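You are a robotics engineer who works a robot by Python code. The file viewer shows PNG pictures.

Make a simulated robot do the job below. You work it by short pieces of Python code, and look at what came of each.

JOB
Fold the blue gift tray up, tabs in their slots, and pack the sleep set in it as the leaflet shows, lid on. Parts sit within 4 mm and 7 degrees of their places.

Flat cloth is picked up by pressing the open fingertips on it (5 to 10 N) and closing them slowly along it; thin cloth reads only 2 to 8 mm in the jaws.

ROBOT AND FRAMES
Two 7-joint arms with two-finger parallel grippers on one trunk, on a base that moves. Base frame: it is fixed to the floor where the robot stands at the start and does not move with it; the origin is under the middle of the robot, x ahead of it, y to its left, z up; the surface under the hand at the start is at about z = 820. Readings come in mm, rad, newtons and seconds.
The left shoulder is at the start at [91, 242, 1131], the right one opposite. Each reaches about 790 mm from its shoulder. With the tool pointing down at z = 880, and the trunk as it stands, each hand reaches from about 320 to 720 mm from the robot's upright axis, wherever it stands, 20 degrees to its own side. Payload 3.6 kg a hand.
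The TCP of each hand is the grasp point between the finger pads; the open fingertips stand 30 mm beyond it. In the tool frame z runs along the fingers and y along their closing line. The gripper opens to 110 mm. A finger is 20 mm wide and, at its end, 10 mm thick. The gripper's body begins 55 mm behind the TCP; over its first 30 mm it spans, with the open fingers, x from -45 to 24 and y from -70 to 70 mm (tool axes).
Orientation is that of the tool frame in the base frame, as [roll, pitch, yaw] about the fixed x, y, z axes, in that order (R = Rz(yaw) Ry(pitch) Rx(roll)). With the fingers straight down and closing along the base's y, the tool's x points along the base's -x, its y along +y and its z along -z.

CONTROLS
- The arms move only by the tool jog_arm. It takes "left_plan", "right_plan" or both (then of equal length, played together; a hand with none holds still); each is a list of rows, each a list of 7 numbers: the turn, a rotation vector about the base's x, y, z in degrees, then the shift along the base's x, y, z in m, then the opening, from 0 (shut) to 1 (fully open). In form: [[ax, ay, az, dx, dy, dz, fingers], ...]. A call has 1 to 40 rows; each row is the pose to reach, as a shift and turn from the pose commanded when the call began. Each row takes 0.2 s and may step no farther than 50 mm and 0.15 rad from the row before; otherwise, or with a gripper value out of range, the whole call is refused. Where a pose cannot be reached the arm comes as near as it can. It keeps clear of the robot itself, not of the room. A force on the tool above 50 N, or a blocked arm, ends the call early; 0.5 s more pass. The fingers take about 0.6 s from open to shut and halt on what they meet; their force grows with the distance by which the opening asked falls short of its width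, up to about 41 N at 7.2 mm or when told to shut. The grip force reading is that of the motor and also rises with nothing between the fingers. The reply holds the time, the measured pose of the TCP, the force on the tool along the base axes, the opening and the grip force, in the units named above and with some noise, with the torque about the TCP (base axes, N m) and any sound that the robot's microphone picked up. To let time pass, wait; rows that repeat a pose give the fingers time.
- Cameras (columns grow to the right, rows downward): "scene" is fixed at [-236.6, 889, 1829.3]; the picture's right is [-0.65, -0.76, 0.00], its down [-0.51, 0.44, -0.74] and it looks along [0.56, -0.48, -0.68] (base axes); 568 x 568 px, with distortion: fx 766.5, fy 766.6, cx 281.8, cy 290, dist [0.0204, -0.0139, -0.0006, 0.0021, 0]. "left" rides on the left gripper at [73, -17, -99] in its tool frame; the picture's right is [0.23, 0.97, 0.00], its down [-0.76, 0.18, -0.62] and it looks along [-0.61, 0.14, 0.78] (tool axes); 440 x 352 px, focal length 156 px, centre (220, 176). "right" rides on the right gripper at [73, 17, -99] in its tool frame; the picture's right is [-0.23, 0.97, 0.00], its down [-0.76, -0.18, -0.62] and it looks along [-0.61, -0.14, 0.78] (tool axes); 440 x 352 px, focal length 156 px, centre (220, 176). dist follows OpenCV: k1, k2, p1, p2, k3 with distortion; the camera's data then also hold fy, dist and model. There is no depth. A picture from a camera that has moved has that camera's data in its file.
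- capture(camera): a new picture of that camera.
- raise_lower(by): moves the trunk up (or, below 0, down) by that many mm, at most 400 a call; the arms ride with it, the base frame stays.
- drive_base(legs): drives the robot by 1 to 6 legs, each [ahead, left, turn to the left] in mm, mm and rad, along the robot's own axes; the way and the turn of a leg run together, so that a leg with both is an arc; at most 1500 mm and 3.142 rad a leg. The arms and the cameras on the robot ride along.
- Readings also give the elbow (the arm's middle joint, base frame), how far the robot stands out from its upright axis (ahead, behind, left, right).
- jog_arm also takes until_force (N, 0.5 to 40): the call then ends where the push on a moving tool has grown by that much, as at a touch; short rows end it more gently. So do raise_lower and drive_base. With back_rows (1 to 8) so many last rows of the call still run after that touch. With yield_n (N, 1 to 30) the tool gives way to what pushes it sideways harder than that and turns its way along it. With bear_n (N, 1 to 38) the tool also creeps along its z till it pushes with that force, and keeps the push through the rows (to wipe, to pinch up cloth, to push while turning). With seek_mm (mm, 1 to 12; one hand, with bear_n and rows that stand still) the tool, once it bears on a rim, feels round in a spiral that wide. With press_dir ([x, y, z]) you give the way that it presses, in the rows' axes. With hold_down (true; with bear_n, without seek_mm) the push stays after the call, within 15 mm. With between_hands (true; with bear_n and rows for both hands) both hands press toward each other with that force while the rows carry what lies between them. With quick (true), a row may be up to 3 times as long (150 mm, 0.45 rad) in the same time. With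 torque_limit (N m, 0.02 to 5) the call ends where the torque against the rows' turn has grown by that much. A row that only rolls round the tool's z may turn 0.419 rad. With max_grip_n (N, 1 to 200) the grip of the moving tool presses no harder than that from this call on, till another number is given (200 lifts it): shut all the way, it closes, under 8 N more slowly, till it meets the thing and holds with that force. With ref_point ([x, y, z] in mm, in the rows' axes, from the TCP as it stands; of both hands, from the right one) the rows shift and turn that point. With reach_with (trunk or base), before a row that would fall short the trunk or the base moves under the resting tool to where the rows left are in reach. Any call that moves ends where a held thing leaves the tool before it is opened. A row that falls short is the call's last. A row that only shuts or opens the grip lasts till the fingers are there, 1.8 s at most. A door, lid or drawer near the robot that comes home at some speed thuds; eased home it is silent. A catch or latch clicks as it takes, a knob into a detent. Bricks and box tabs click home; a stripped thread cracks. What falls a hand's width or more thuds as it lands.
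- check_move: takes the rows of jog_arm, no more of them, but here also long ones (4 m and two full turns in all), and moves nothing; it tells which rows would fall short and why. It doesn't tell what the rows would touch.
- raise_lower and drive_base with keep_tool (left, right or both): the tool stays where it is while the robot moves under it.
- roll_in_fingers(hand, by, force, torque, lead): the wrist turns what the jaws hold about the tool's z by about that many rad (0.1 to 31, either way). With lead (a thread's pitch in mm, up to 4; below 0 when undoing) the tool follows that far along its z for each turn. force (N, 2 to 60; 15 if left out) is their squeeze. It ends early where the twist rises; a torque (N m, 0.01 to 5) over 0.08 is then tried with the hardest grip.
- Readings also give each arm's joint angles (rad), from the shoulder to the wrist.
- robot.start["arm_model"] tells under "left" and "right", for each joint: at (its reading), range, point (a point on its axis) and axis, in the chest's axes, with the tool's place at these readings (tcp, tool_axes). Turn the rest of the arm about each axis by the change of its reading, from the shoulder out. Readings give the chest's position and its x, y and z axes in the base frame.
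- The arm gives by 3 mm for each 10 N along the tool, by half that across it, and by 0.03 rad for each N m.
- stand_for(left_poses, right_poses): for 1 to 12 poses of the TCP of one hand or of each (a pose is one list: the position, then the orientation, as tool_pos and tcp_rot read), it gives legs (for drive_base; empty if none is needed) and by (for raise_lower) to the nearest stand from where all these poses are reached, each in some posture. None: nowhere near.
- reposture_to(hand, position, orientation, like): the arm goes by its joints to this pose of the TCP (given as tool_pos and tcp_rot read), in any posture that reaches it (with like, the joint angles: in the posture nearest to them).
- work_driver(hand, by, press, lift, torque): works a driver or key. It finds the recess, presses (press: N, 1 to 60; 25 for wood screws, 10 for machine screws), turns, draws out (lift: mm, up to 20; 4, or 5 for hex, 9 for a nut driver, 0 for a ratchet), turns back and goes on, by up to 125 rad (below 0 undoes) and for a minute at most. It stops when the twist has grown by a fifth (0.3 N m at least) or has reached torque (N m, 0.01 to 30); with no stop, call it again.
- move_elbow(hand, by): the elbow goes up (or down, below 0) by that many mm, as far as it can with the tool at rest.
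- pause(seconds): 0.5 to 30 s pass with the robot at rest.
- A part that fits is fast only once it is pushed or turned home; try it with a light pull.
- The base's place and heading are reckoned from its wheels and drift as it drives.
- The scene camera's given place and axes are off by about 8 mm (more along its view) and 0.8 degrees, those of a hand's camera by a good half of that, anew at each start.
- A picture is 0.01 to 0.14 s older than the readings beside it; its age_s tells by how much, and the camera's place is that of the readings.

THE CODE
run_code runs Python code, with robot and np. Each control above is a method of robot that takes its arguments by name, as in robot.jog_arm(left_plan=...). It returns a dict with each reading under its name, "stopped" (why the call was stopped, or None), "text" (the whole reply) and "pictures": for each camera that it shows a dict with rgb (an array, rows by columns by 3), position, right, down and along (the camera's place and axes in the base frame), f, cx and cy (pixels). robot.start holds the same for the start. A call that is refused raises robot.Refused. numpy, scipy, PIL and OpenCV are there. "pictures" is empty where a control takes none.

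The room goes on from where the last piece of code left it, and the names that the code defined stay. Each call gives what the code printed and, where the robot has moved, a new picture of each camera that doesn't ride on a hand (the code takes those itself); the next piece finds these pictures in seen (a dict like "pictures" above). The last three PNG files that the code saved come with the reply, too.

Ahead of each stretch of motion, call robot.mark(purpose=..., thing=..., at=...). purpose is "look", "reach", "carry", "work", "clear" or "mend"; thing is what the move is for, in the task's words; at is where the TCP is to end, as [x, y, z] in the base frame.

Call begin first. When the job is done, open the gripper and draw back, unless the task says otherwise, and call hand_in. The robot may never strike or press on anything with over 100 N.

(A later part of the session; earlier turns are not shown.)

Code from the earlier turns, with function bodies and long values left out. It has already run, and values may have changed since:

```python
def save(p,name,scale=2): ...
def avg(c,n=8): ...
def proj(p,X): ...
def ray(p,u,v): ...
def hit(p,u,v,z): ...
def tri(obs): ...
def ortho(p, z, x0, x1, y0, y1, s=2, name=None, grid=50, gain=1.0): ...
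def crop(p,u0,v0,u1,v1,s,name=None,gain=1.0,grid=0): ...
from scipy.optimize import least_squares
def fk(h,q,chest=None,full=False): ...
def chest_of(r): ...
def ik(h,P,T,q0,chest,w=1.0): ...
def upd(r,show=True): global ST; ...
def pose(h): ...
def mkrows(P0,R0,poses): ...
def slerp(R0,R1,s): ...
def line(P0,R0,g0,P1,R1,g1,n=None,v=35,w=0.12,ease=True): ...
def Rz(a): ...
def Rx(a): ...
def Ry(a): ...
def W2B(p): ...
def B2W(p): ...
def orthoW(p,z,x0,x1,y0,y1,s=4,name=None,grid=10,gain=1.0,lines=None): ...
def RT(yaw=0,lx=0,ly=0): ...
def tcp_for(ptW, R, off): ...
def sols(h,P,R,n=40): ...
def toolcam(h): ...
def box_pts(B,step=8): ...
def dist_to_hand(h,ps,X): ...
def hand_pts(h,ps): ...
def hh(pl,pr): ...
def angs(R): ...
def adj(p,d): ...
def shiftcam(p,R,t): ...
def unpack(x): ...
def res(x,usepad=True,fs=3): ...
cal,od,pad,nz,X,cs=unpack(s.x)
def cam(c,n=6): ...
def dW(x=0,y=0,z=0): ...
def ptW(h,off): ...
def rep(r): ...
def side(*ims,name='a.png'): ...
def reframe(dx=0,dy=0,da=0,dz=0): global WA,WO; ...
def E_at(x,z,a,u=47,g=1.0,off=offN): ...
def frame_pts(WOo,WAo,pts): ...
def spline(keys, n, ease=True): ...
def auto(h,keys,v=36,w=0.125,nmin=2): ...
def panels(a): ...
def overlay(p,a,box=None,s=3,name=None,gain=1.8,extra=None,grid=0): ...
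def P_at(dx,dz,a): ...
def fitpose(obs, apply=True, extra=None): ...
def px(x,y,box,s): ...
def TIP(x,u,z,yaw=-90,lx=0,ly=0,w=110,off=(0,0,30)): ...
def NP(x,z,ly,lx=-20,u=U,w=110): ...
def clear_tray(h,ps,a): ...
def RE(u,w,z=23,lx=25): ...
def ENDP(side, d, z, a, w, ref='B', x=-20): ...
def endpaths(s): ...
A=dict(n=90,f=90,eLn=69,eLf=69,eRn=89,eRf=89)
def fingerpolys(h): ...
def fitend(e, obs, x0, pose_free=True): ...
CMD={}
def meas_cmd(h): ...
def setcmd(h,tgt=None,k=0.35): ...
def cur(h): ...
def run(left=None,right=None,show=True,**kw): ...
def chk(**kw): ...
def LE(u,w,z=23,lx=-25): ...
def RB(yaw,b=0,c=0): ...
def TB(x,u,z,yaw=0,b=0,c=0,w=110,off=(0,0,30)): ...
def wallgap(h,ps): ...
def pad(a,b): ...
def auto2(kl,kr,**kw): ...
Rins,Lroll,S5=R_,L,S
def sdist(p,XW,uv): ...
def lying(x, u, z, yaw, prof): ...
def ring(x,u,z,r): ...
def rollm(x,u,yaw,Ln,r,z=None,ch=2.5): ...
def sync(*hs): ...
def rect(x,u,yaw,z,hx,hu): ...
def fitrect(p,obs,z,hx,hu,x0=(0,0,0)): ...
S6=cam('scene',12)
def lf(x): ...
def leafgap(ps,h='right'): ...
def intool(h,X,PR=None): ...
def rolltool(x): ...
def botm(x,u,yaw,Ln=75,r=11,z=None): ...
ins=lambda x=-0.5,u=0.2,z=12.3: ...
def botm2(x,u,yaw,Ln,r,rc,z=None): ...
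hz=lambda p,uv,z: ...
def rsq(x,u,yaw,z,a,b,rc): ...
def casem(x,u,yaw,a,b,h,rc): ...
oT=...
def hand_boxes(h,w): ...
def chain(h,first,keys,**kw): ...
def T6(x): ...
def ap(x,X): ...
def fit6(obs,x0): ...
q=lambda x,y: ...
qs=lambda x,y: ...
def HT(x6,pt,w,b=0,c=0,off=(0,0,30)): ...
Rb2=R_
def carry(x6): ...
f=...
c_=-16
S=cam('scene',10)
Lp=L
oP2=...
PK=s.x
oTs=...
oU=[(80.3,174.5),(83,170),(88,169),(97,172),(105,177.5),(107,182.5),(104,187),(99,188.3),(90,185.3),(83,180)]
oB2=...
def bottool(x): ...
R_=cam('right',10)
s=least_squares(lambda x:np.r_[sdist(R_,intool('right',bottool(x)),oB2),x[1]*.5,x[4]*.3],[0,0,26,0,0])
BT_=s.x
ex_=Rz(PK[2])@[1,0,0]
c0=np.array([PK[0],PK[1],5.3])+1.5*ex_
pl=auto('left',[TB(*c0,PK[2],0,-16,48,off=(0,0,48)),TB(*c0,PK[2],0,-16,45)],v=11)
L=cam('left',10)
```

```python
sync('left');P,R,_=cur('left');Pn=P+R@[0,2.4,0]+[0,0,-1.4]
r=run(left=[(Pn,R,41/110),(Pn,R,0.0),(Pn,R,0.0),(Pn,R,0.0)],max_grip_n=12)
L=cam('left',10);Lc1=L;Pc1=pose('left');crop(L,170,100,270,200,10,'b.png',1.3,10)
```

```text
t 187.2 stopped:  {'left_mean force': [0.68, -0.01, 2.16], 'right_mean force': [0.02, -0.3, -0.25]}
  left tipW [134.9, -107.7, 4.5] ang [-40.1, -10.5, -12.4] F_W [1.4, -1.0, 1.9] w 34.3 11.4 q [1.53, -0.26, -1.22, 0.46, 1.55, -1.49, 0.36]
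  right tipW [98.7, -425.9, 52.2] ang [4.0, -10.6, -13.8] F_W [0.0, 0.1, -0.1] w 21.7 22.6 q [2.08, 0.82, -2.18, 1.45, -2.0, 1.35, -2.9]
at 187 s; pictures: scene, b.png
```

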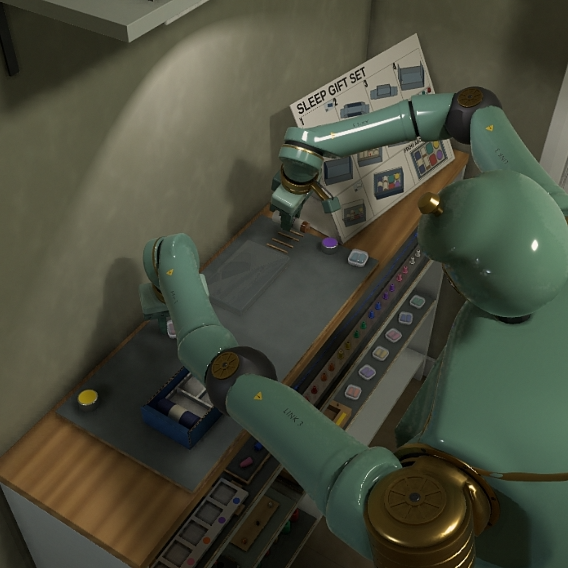

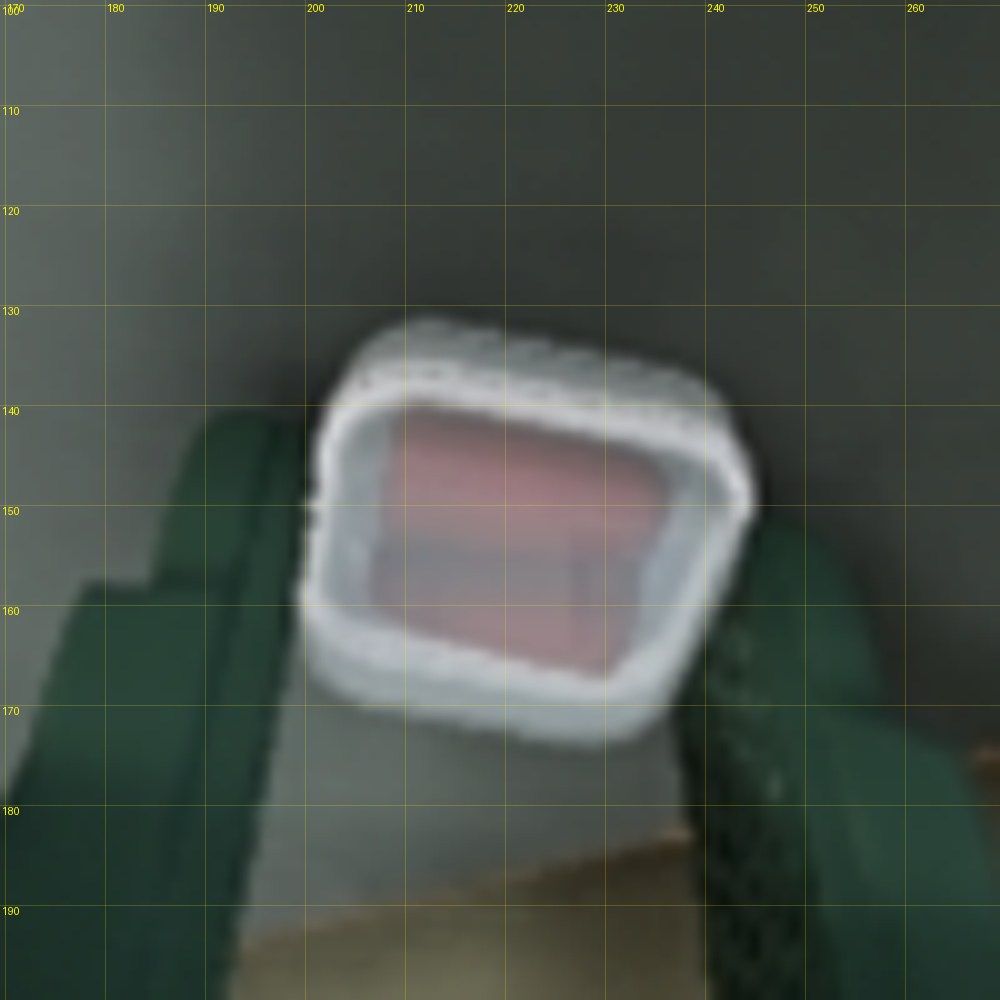

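```python
sync('left','right')
def BP(x,u,z,w=0,b=14,yaw=0): return TB(x,u,z,yaw,b,-12,w,off=(2.7,0,26.8))
kl=[TB(128,-100,30,-41,0,-16,0),TB(98,-25,62,-28,0,-15,0),TB(10,165,64,-4,-6,-14,0)]
kr=[BP(70,-330,68,b=-5,yaw=1),BP(15,-110,70,b=8),BP(0,21.3,58)]
pl=auto('left',kl,v=34);n=len(pl)+5
pr=[cur('right')]+auto('right',kr,v=36,nmin=n);pl,pr=pad(pl,pr)
c_=[hh(a,b) for a,b in zip(pl,pr)];print(len(pl),c_,clear_tray('left',pl,A),clear_tray('right',pr,A));chk(left=pl,right=pr)
```

```text
18 [193.1, 187.8, 187.5, 192.0, 198.2, 203.5, 208.2, 211.4, 212.3, 210.9, 206.5, 198.2, 170.1, 144.0, 120.1, 98.6, 80.1, 65.1] [63.3, 59.7, 56.3, 51.8, 44.2, 34.5, 26.0, 22.0, 21.8, 36.3, 57.5, 76.0, 76.0, 76.0, 76.0, 76.0, 76.0, 76.0] [285.7, 274.7, 261.1, 245.3, 227.1, 206.5, 184.0, 161.1, 136.3, 101.6, 68.4, 40.0, 26.2, 22.0, 35.0, 36.8, 36.7, 36.6]
every row is in reach
at 187 s; pictures: scene
```

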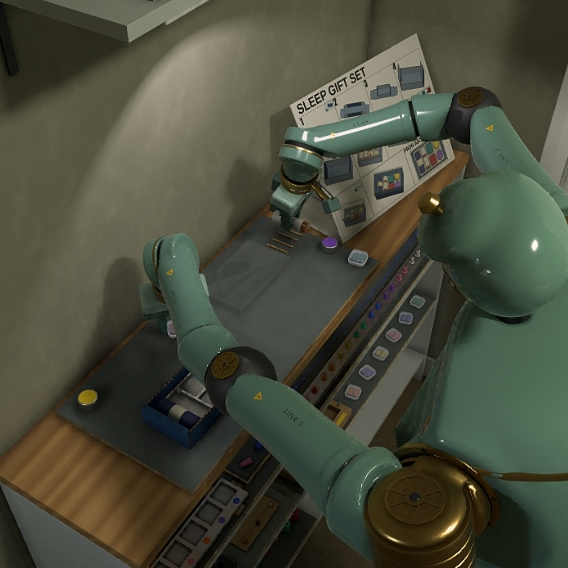

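```python
robot.mark(purpose='carry',thing='bottle',at=pr[-1][0].tolist())
r=run(left=pl,right=pr)
S=cam('scene');L=cam('left',10);R_=cam('right',10)
overlay(R_,None,(90,30,330,230),4.5,'a.png',1.8,extra=ins(0,0),grid=20)
overlay(L,None,(0,20,280,220),4,'b.png',1.7,extra=ins(0,0),grid=20)
```

```text
t 191.3 stopped:  {}
  left tipW [8.7, 162.6, 63.0] ang [-2.4, -6.9, -13.9] F_W [0.5, 0.5, -0.7] w 34.3 10.3 q [1.44, 0.83, -1.21, 1.86, 1.83, -1.81, 1.44]
  right tipW [2.4, 23.2, 55.7] ang [-3.2, 13.5, -12.3] F_W [0.7, 1.0, -0.5] w 21.7 22.9 q [1.88, 0.13, -1.81, 1.52, -1.99, 1.28, -2.01]
at 191 s; pictures: scene, a.png, b.png
```

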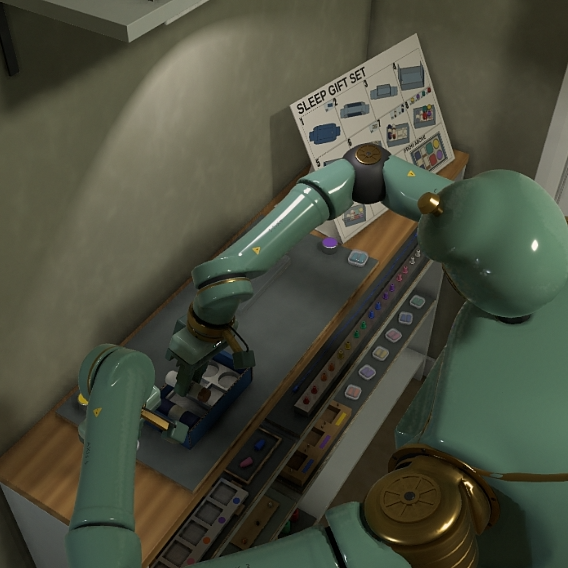

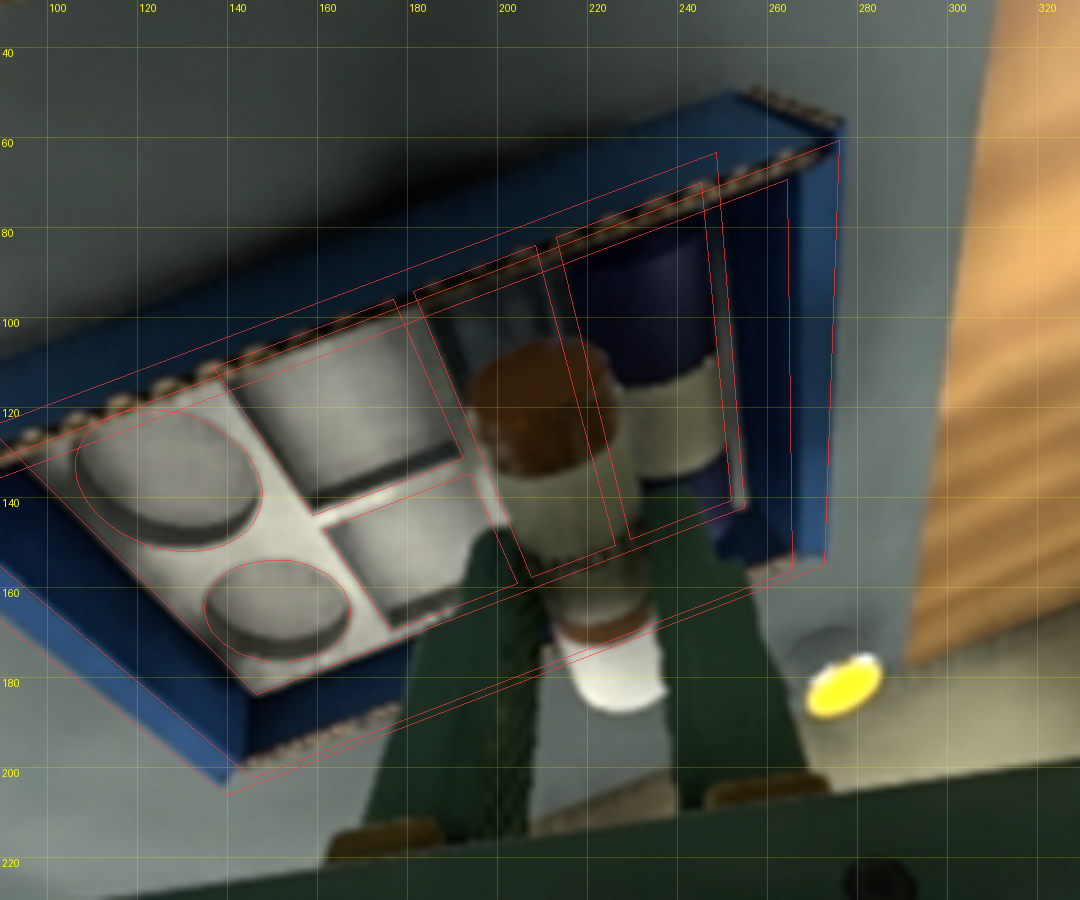

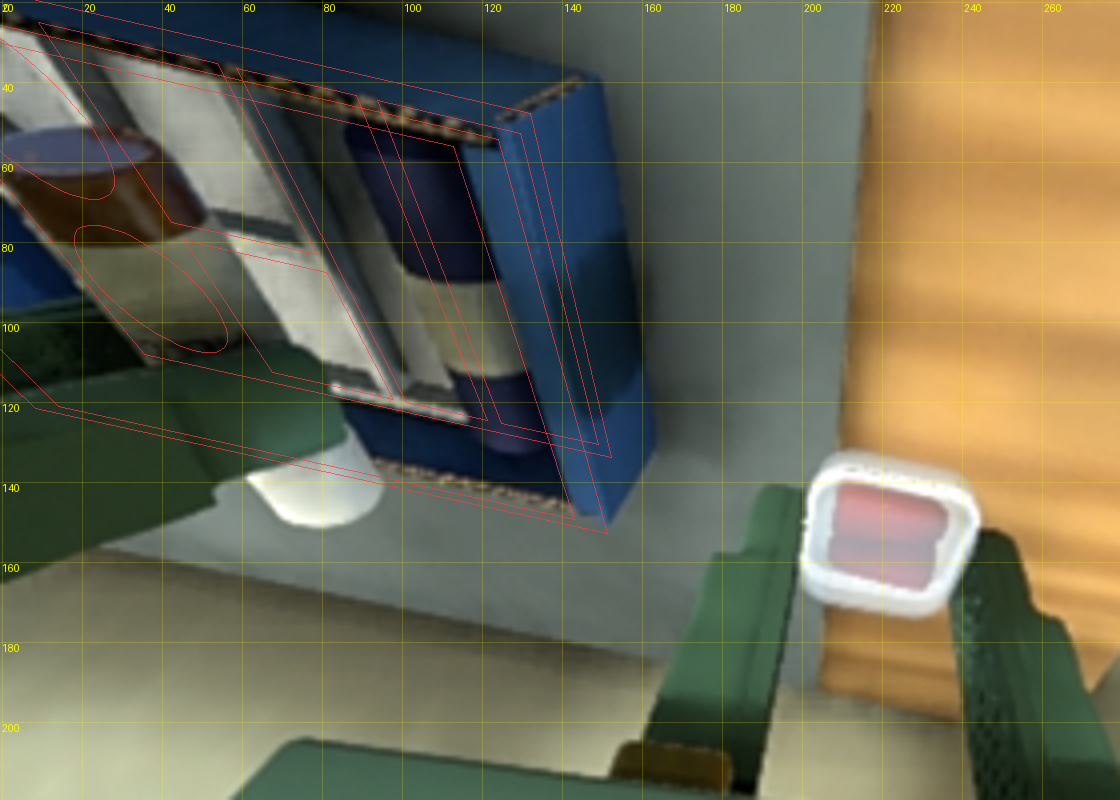

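```python
from scipy.ndimage import map_coordinates,gaussian_filter
def edgefit(p,polys,x0=(0,0,0),mask=None,rng=2.5,zfree=False):
    # polys: pocket rims in W; bright rim outside, darker inside; returns shift (dx,du,dyaw)
    G=gaussian_filter(np.log(p['rgb'].astype(float).mean(2)+8),0.5)
    pts=[];nr=[]
    for poly in polys:
        c=poly.mean(0)
        for a,b in zip(poly,np.roll(poly,-1,0)):
            l=np.linalg.norm(b-a);n_=np.cross(b-a,[0,0,1])/l;n_*=np.sign(n_@((a+b)/2-c))
            for t in([.5] if l<5 else np.linspace(.12,.88,int(l/2.5))): pts.append(a+(b-a)*t);nr.append(n_)
    pts=np.array(pts);nr=np.array(nr);uv=proj(p,W2B(pts))
    ok=(uv[:,0]>4)&(uv[:,0]<G.shape[1]-5)&(uv[:,1]>4)
    if mask: ok&=mask(uv,pts)
    pts,nr=pts[ok],nr[ok];ss=np.arange(-rng,rng+.01,.1)
    U=proj(p,W2B((pts[:,None]+ss[None,:,None]*nr[:,None]).reshape(-1,3)));V=map_coordinates(G,[U[:,1],U[:,0]],order=3).reshape(len(pts),-1)
    D=np.gradient(V,axis=1)*10;k=D.argmax(1);w=D.max(1);good=(k>0)&(k<len(ss)-1)&(w>.06)
    d=ss[k];Am=np.c_[nr[:,0],nr[:,1],np.radians(1)*(pts[:,0]*nr[:,1]-pts[:,1]*nr[:,0]),np.ones(len(pts))]
    s=least_squares(lambda x:np.r_[(Am@x-d)[good],x[2]*.3],np.zeros(4),loss='cauchy',f_scale=.3)
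    return s.x.round(2),int(good.sum()),float(np.median(np.abs(s.fun)).round(2))
print(edgefit(R_,ins(0,0)[3:7],mask=lambda uv,X:(uv[:,0]<190)&(X[:,0]>-33)))
print(intool('right',[[2.7,0,26.8]]).round(1))
```

```text
(array([-1.08,  0.05,  0.36, -0.09]), 136, 0.22)
[[-0.9 22.6 58.2]]
at 191 s; pictures: none, as the robot has not moved
```

```python
sync('right')
ps=[BP(-1,21.5,z,yaw=0.3) for z in(50,40,31,24.5)]
r=run(right=ps,until_force=3)
L=cam('left',10);R_=cam('right',10)
print(edgefit(R_,ins(0,0)[3:7],mask=lambda uv,X:(uv[:,0]<188)&(X[:,0]>-30)),intool('right',[[2.7,0,26.8]]).round(1))
overlay(R_,None,(130,60,310,220),6,'a.png',2.2,extra=ins(-1,0),grid=20)
overlay(L,None,(20,20,170,160),7,'b.png',2,extra=ins(-1,0),grid=20)
```

```text
t 193.3 stopped: stopped in row 4 (right hand): the force on the tool changed by as much as was asked; the  {}
  left tipW [8.4, 162.6, 63.0] ang [-2.4, -6.9, -13.9] F_W [-0.2, -0.2, -0.3] w 34.3 11.0 q [1.44, 0.83, -1.21, 1.86, 1.83, -1.81, 1.44]
  right tipW [0.9, 22.0, 25.2] ang [-2.6, 13.9, -12.6] F_W [-0.6, -0.9, 0.9] w 21.7 22.9 q [1.82, 0.13, -1.84, 1.52, -2.04, 1.22, -1.98]
(array([ 0.32, -0.94,  0.27, -0.07]), 112, 0.17) [[-2.4 21.3 27.7]]
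at 193 s; pictures: scene, a.png, b.png
```

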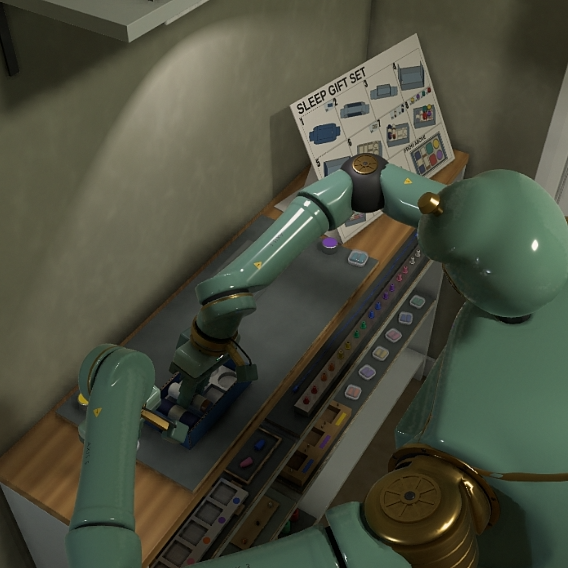

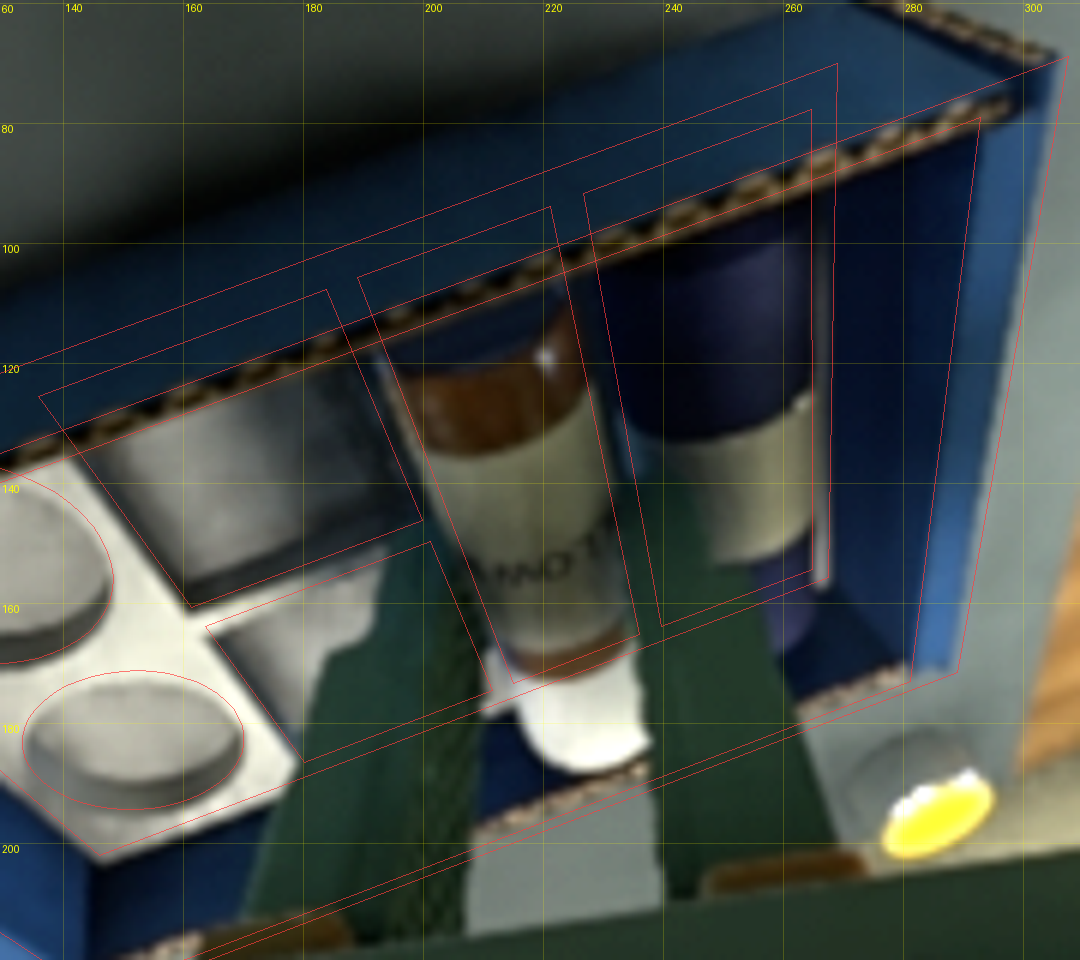

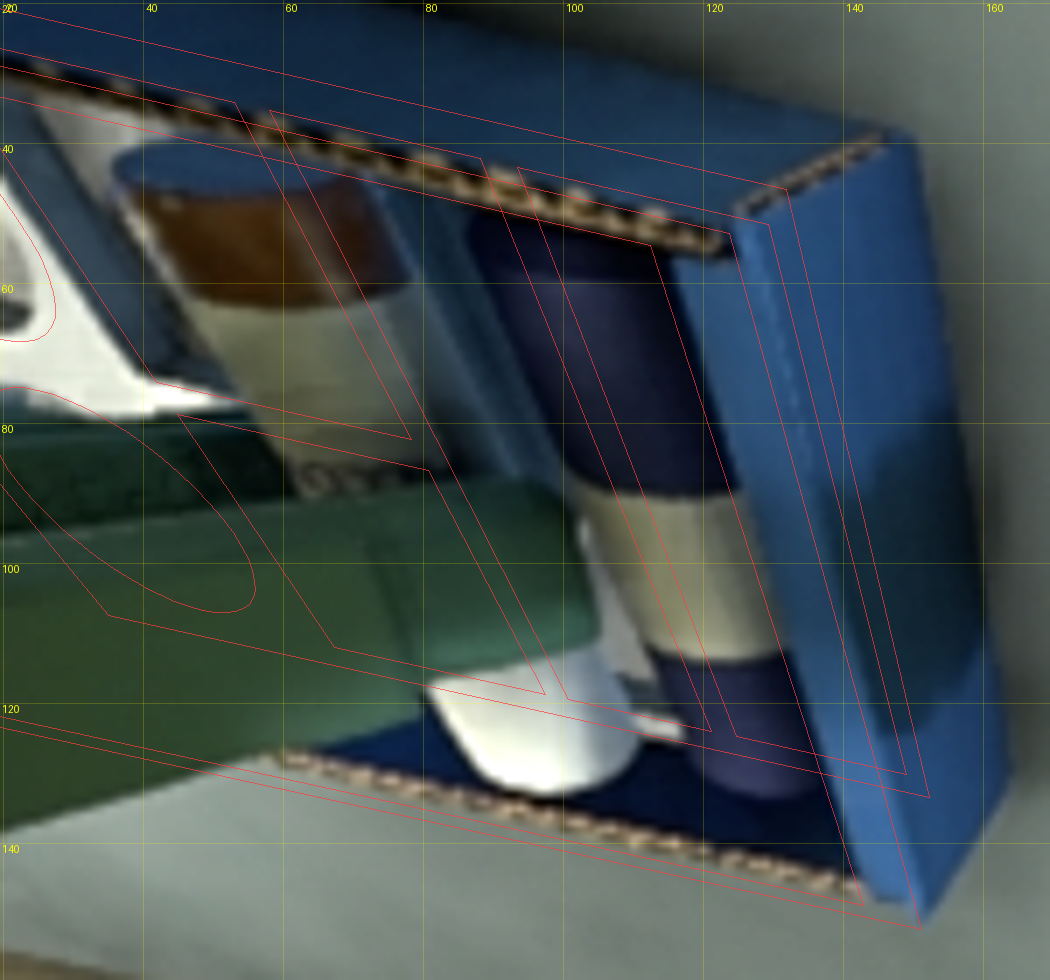

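```python
oBl=[(35.3,44),(38,40.5),(45,39),(78.5,60),(47,62),(56,77),(81,118),(88,130),(97,133.3),(106,131),(111,125)]
s=least_squares(lambda x:np.r_[sdist(L,botm2(x[0],x[1],x[3],76,11.5,11,z=x[2]),oBl),(x[2]-27.7)*.3],[0,21,27,0]);print(s.x.round(1),s.fun.round(1))
s=least_squares(lambda x:np.r_[sdist(L,botm2(x[0],x[1],x[3],x[4],11.5,11,z=x[2]),oBl),(x[2]-27.7)*.3],[0,21,27,0,76]);print(s.x.round(1),s.fun.round(1))
print('far rim of pocket',hz(L,(113,122),12.3),hz(L,(113,124.7),12.3),'mid divider',hz(L,(45,74.5),12.3),hz(L,(40,73),12.3),hz(L,(45,78.7),12.3))
s=least_squares(lambda x:np.r_[sdist(R_,intool('right',bottool(x)),oB2[4:]),x[1]*.5,x[4]*.3,(x[3]-12)*.2,(x[0]-2.7)*.05],[0,0,26,12,0]);print(s.x.round(1))
overlay(R_,None,(170,90,270,200),10,'a.png',2.2,extra=[intool('right',bottool(BT_))[i*48:(i+1)*48] for i in range(5)],grid=10)
```

```text
[-2.7 21.1 29.1  0.9] [ 0.2  0.2  0.  -1.7 -1.3 -1.   0.   0.8  0.7  0.2  0.3  0.4]
[ 0.1 17.1 25.6  0.6 79.2] [ 0.2  0.  -0.2 -1.2 -1.  -0.7  0.1  0.8  0.2 -0.2  0.7 -0.6]
far rim of pocket [38.2, 25.6, 12.3] [42.5, 23.9, 12.3] mid divider [-3.5, -27.6, 12.3] [-3.9, -32.3, 12.3] [1.1, -30.9, 12.3]
[ 1.3  0.  25.9 12.3 -0.6]
at 193 s; pictures: a.png
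```

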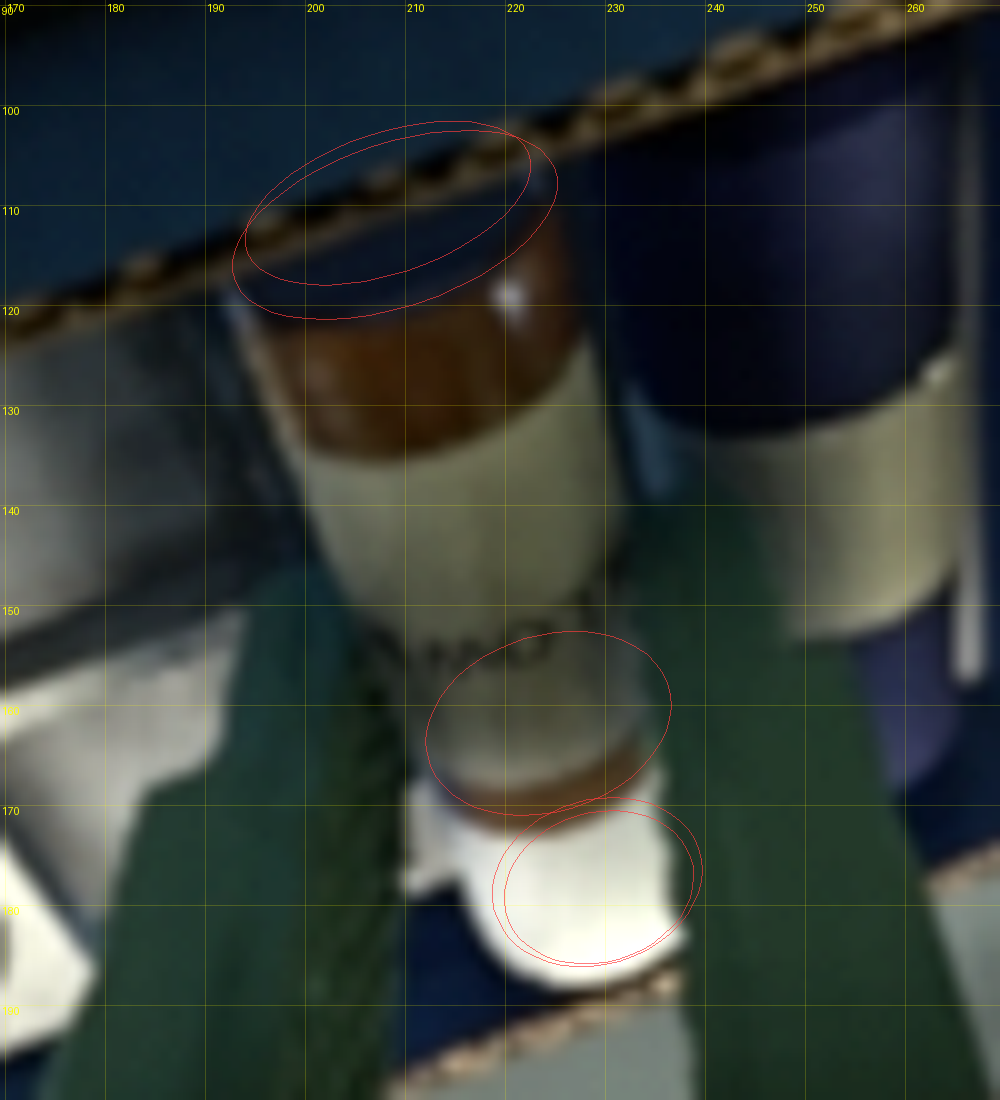

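```python
print(cal)
def camT(p): return np.array([p['right'],p['down'],p['along']],float).T,np.array(p['position'],float)
def xfer(XW,pa,pb):
    Ra,ta=camT(pa);Rb,tb=camT(pb);return B2W(((W2B(XW)-ta)@Ra)@Rb.T+tb)
raw=robot.capture(camera='right')['pictures']['right'];P,R=pose('right')
print((raw['position']-P)@R,(camT(raw)[0].T@R).round(3))
raw=robot.capture(camera='left')['pictures']['left'];P,R=pose('left')
print((raw['position']-P)@R,(camT(raw)[0].T@R).round(3))
```

```text
{'scene': array([-0.79308586,  0.65462885,  0.06199627, -9.1526859 ,  3.54384263,
       -5.60330094]), 'left': array([-8.36636057e-02, -1.64835931e-01,  2.34621210e-01, -2.12033809e-01,
       -4.13132779e+00,  9.05280187e+00,  1.30105445e-04]), 'right': array([ 2.53982405e-01, -3.11149498e-01,  1.16055342e-01, -6.09686743e-01,
       -4.61997059e-01,  1.05302260e+01,  5.30676083e-05])}
[ 73.0320595   17.54051675 -99.83620865] [[-0.227  0.974  0.003]
 [-0.763 -0.176 -0.621]
 [-0.605 -0.143  0.784]]
[ 75.11973223 -16.48005177 -98.16355599] [[ 0.225  0.974 -0.001]
 [-0.764  0.176 -0.621]
 [-0.605  0.14   0.784]]
at 193 s; pictures: none, as the robot has not moved
```

```python
CT={}
for h,s_ in(('left',-1),('right',1)):
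    al=np.array([-73,-17*s_,99-4.4]);al=np.array([-0.6055,-0.141*s_,0.7835]);al/=np.linalg.norm(al);rt=np.cross(al,[0,0,1]);rt=rt/np.linalg.norm(rt)*np.sign(rt[1]);dn=np.cross(al,rt)
    raw=dict(position=np.array([73,17*s_,-99.]),right=rt,down=dn,along=al,cx=220,cy=176,f=156);CT[h]=camT(adj(raw,cal[h]));print(rt.round(3),dn.round(3))
def tp(p,h):
    Rc,tc=camT(p);R=Rc@CT[h][0].T;return tc-R@CT[h][1],R
def syncp(h,p): CMD[h]=tp(p,h)
s=least_squares(lambda x:np.r_[sdist(Rb2,intool('right',bottool(x),tp(Rb2,'right')),oB2),x[1]*.5,x[4]*.3],[0,0,26,12,0]);print(s.x.round(1),s.fun.round(1));BT_=s.x
print('bottle',intool('right',[BT_[:3]],tp(R_,'right')).round(1),'tip',intool('right',[[0,0,30]],tp(R_,'right')).round(1))
overlay(R_,None,(170,90,270,200),10,'a.png',2.2,extra=[intool('right',bottool(BT_),tp(R_,'right'))[i*48:(i+1)*48] for i in range(5)]+ins(.3,-.9),grid=10)
```

```text
[ 0.227  0.974 -0.   ] [-0.763  0.178 -0.622]
[-0.227  0.974  0.   ] [-0.763 -0.178 -0.622]
[ 0.7 -0.2 27.2 12.2 -0.4] [-0.2 -0.1 -0.3  0.2  0.3 -0.8  0.6  0.1  0.1  0.2  0.3 -0.3  0.2 -0.1
 -0.1 -0.1]
bottle [[-0.7 21.1 28.5]] tip [[ 0.6 21.9 26. ]]
at 193 s; pictures: a.png
```

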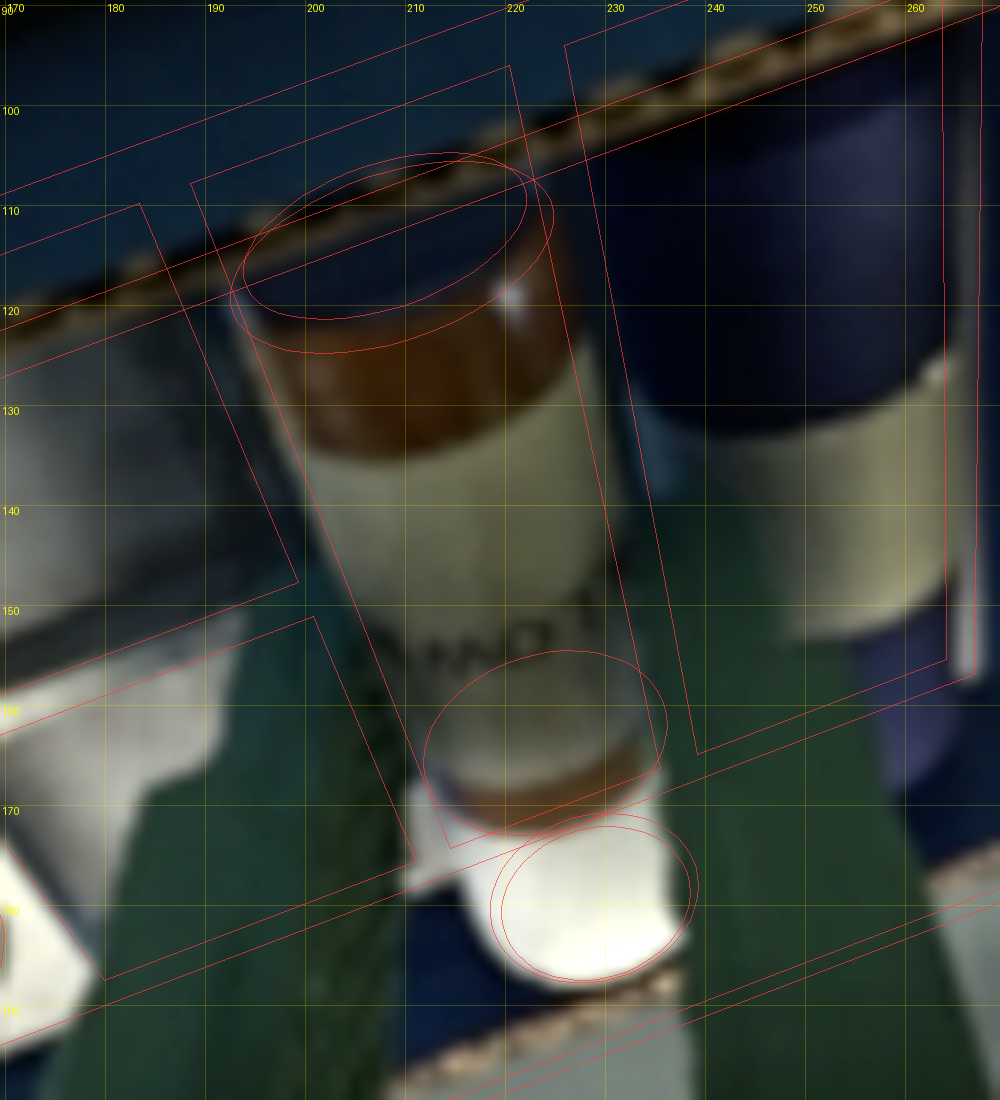

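```python
syncp('right',R_);P,R,_=cur('right')
ps=[(P+dW(0.8,0.3,-1),R,0.0),(P+dW(0.8,0.3,-1),R,0.0),(P+dW(0.8,-0.3,-1),R,27.5/110),(P+dW(0.8,-0.8,-0.5),R,27.5/110),(P+dW(0,-2,5),R,28/110),(P+dW(-2,-5,18),R,29/110)]
robot.mark(purpose='clear',thing='bottle',at=ps[-1][0].tolist())
r=run(right=ps)
L=cam('left',10);R_=cam('right',10)
overlay(R_,None,(110,40,310,220),5.4,'a.png',2.2,extra=ins(0,0),grid=20)
overlay(L,None,(20,20,170,160),7,'b.png',2,extra=ins(-1,0),grid=20)
```

```text
t 195.4 stopped:  {}
  left tipW [8.7, 162.7, 62.9] ang [-2.4, -6.9, -13.9] F_W [-0.3, -0.4, -0.5] w 34.3 10.4 q [1.44, 0.83, -1.21, 1.86, 1.83, -1.81, 1.44]
  right tipW [1.4, 17.6, 44.5] ang [-2.6, 14.0, -12.5] F_W [-0.4, 0.2, -0.6] w 28.6 0.0 q [1.86, 0.15, -1.83, 1.55, -2.01, 1.25, -1.99]
at 195 s; pictures: scene, a.png, b.png
```

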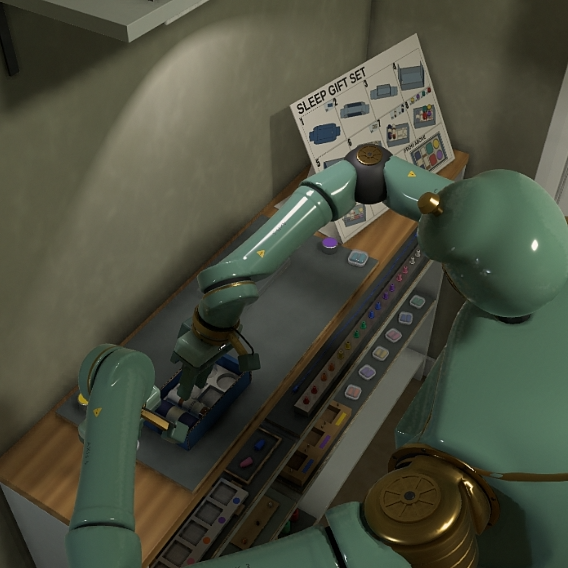

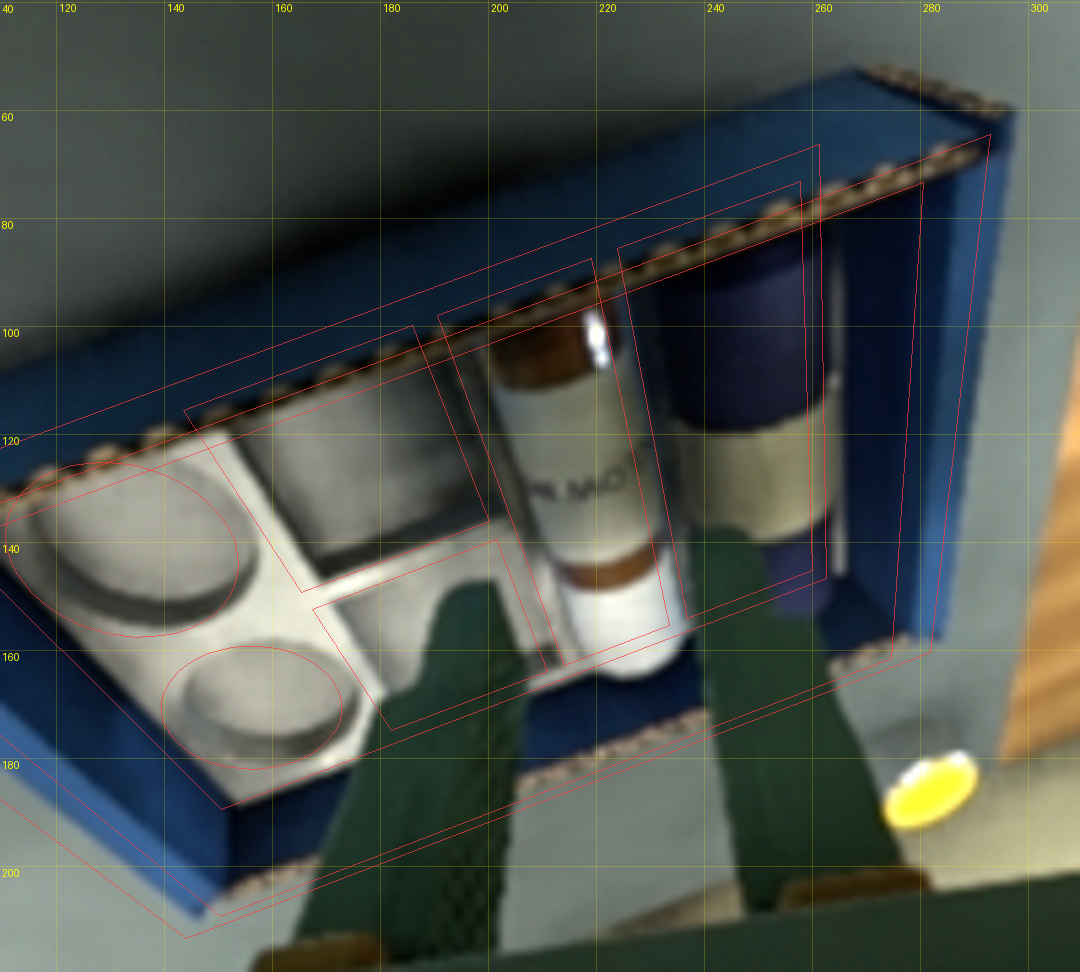

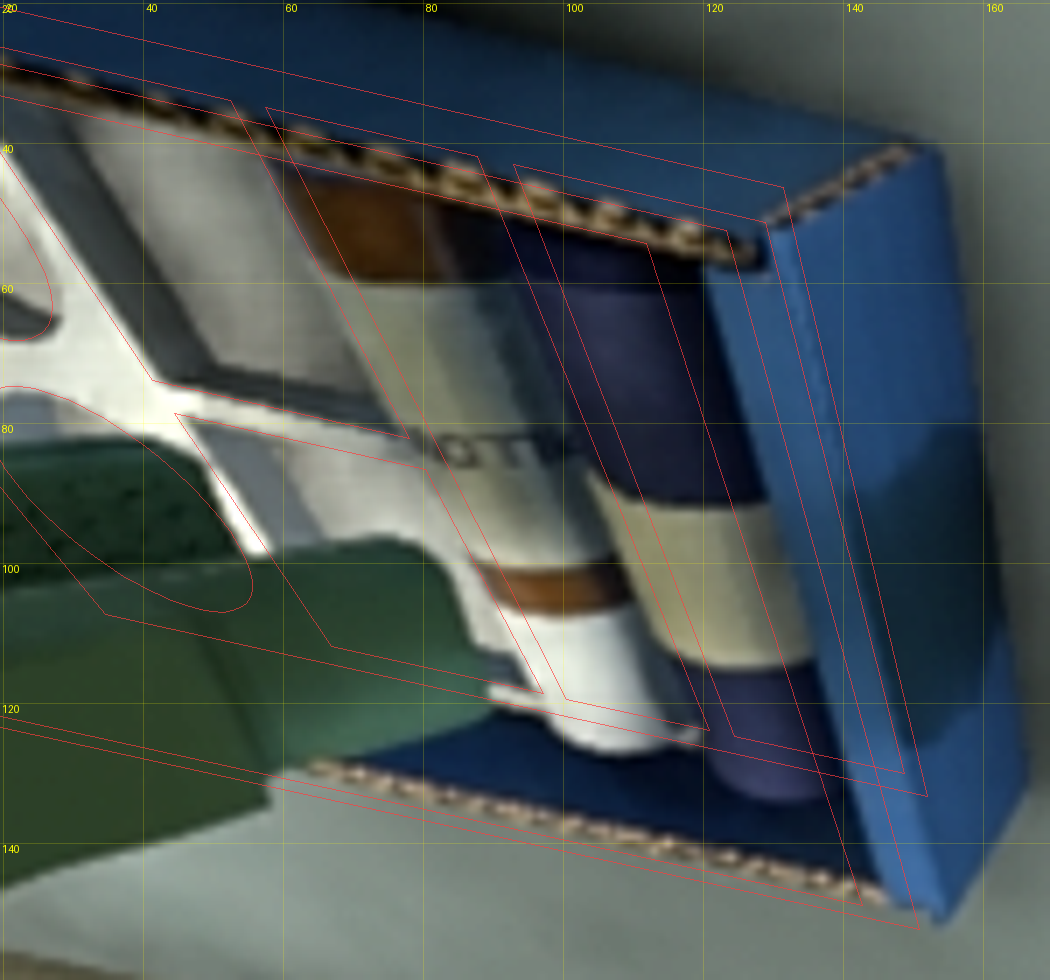

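```python
L=cam('left',10)
eR=edgefit(R_,ins(-1,3)[3:7],mask=lambda uv,X:(uv[:,0]<188)&(X[:,0]>-30));print(eR)
eL=edgefit(L,ins(-1,3)[3:7],mask=lambda uv,X:(uv[:,1]<80)&(X[:,0]>-30));print(eL)
def cdist(p,XW,uv):
    q_=proj(p,W2B(XW));a=q_;b=np.roll(q_,-1,0);out=[]
    for z in np.asarray(uv,float):
        t=np.clip(((z-a)*(b-a)).sum(1)/((b-a)**2).sum(1),0,1);out.append(np.linalg.norm(a+t[:,None]*(b-a)-z,axis=1).min())
    return np.array(out)
def obj(x,X): return X@(Rz(x[3])@Ry(x[4])).T+x[:3]
rg=lambda s_,r_:lying(0,0,0,0,[(s_,r_)])
# label edges along the bottle, from the in-hand picture
for uv in[[(199,134),(206,135.3),(215,133.5),(224,128)],[(213,167.5),(219,168.7),(227,167),(232.5,163)],[(215,171),(222,173),(229,171.5)]]:
    Ro=Ry(BT_[3])@Rz(BT_[4]);s=least_squares(lambda x:cdist(Rb2,intool('right',rg(x[0],11.5)@Ro.T+BT_[:3],tp(Rb2,'right')),uv),[25 if uv[0][1]<140 else -8]);print(s.x.round(1),s.fun.round(1))
crop(R_,190,85,275,170,12,'a.png',2.0,5);crop(L,55,40,145,140,10,'b.png',2.0,5)
```

```text
(array([ 0.71,  0.97,  0.1 , -0.08]), 108, 0.26)
(array([ 0.03, -1.46, -0.04, -0.1 ]), 51, 0.21)
[28.2] [0.5 0.1 0.1 0.2]
[-7.1] [0.6 0.  0.2 0.2]
[-13.] [0.2 0.  0.2]
at 195 s; pictures: a.png, b.png
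```

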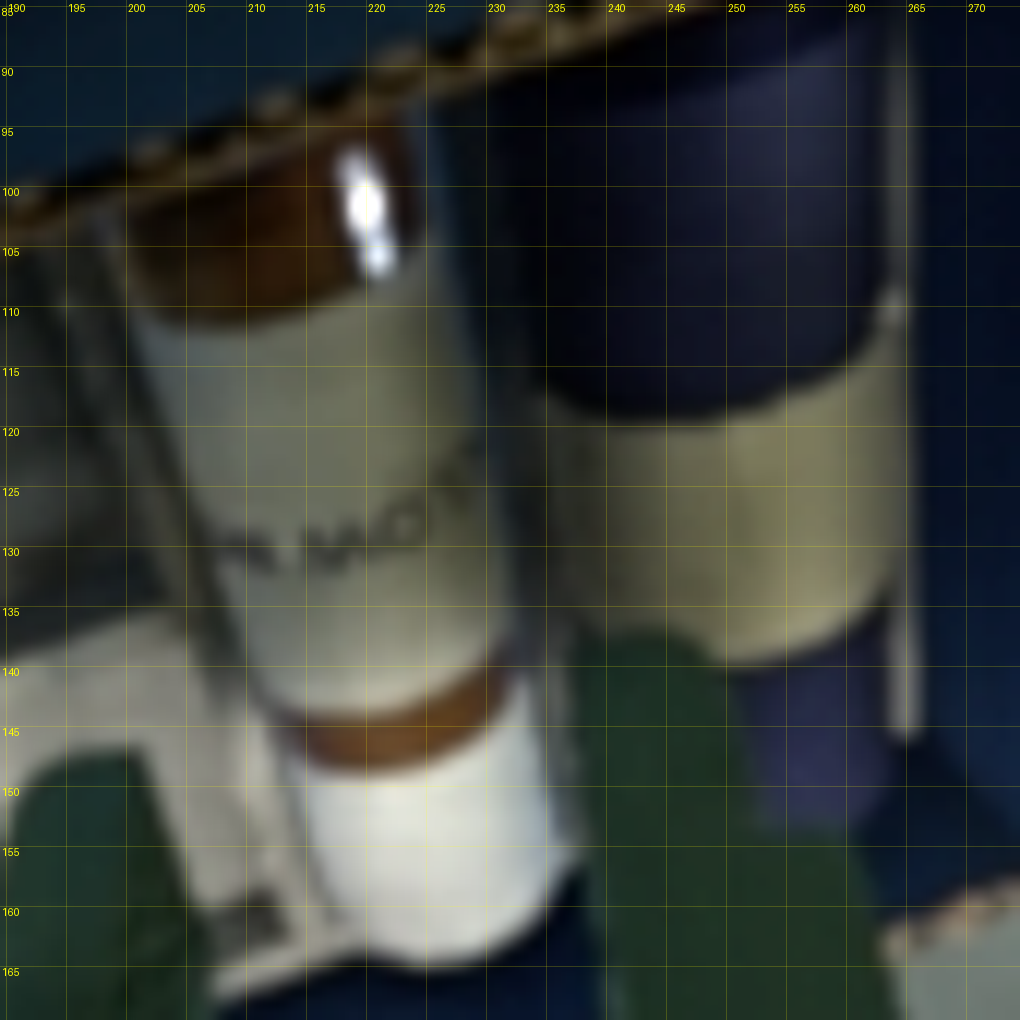

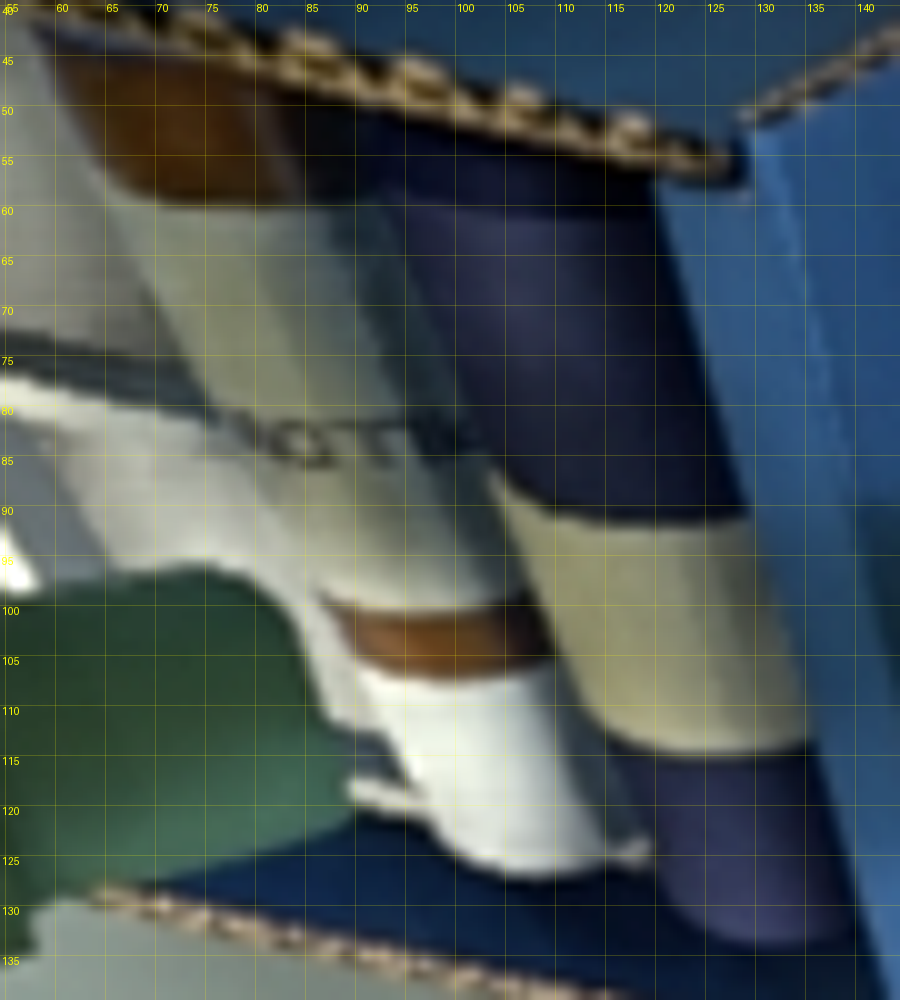

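```python
oR_=np.array([-1+eR[0][0],3+eR[0][1],0]);oL_=np.array([-1+eL[0][0],3+eL[0][1],0])
def fitrings(obs,x0):
    s=least_squares(lambda x:np.concatenate([cdist(p,obj(x,rg(s_,r_))+o,uv) for p,o,s_,r_,uv in obs]),x0);print(s.x.round(1),np.abs(s.fun).max().round(1));return s.x
BO=[(R_,oR_,-28.2,11.5,[(202,111),(208,112.3),(215,110.7),(223,107.5)]),(R_,oR_,7.1,11.5,[(213,143.5),(220,143.8),(226,141.8),(230.5,138.5)]),(R_,oR_,13,11.3,[(215,148),(221,149.2),(228,147),(232,143.3)]),(R_,oR_,37.5,10.7,[(220,163.7),(225.5,165),(232,162.7),(235.5,158.5)]),
(L,oL_,-28.2,11.5,[(66,58.3),(73,60),(85,60.2)]),(L,oL_,7.1,11.5,[(89,99.8),(97,101),(104,100)]),(L,oL_,13,11.3,[(92,106.3),(99,107.6),(106,106.5)]),(L,oL_,37.5,10.7,[(100,124.7),(107,127.3),(113,126.7)])]
fitrings(BO,[0,23,15,0,0])
RO=[(R_,oR_,-11.3,13.8,[(236,118),(244,119.6),(254,118),(261,114)]),(R_,oR_,11.3,13.8,[(251,140),(257,138.3),(262,134.7)]),(L,oL_,-11.3,13.8,[(105,88),(111,91.3),(120,92.2),(128,91.8)]),(L,oL_,11.3,13.8,[(114,112),(120,114.7),(128,115),(135,113.7)]),(L,oL_,36,12.8,[(123,131.5),(130,134),(137,133.3)])]
fitrings(RO,[0,55,17,0,0])
```

```text
[ 0.  22.3 14.4 -0.1 -0.8] 1.1
[ 0.5 53.4 16.6 -1.2 -1.3] 0.4
at 195 s; pictures: none, as the robot has not moved
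```

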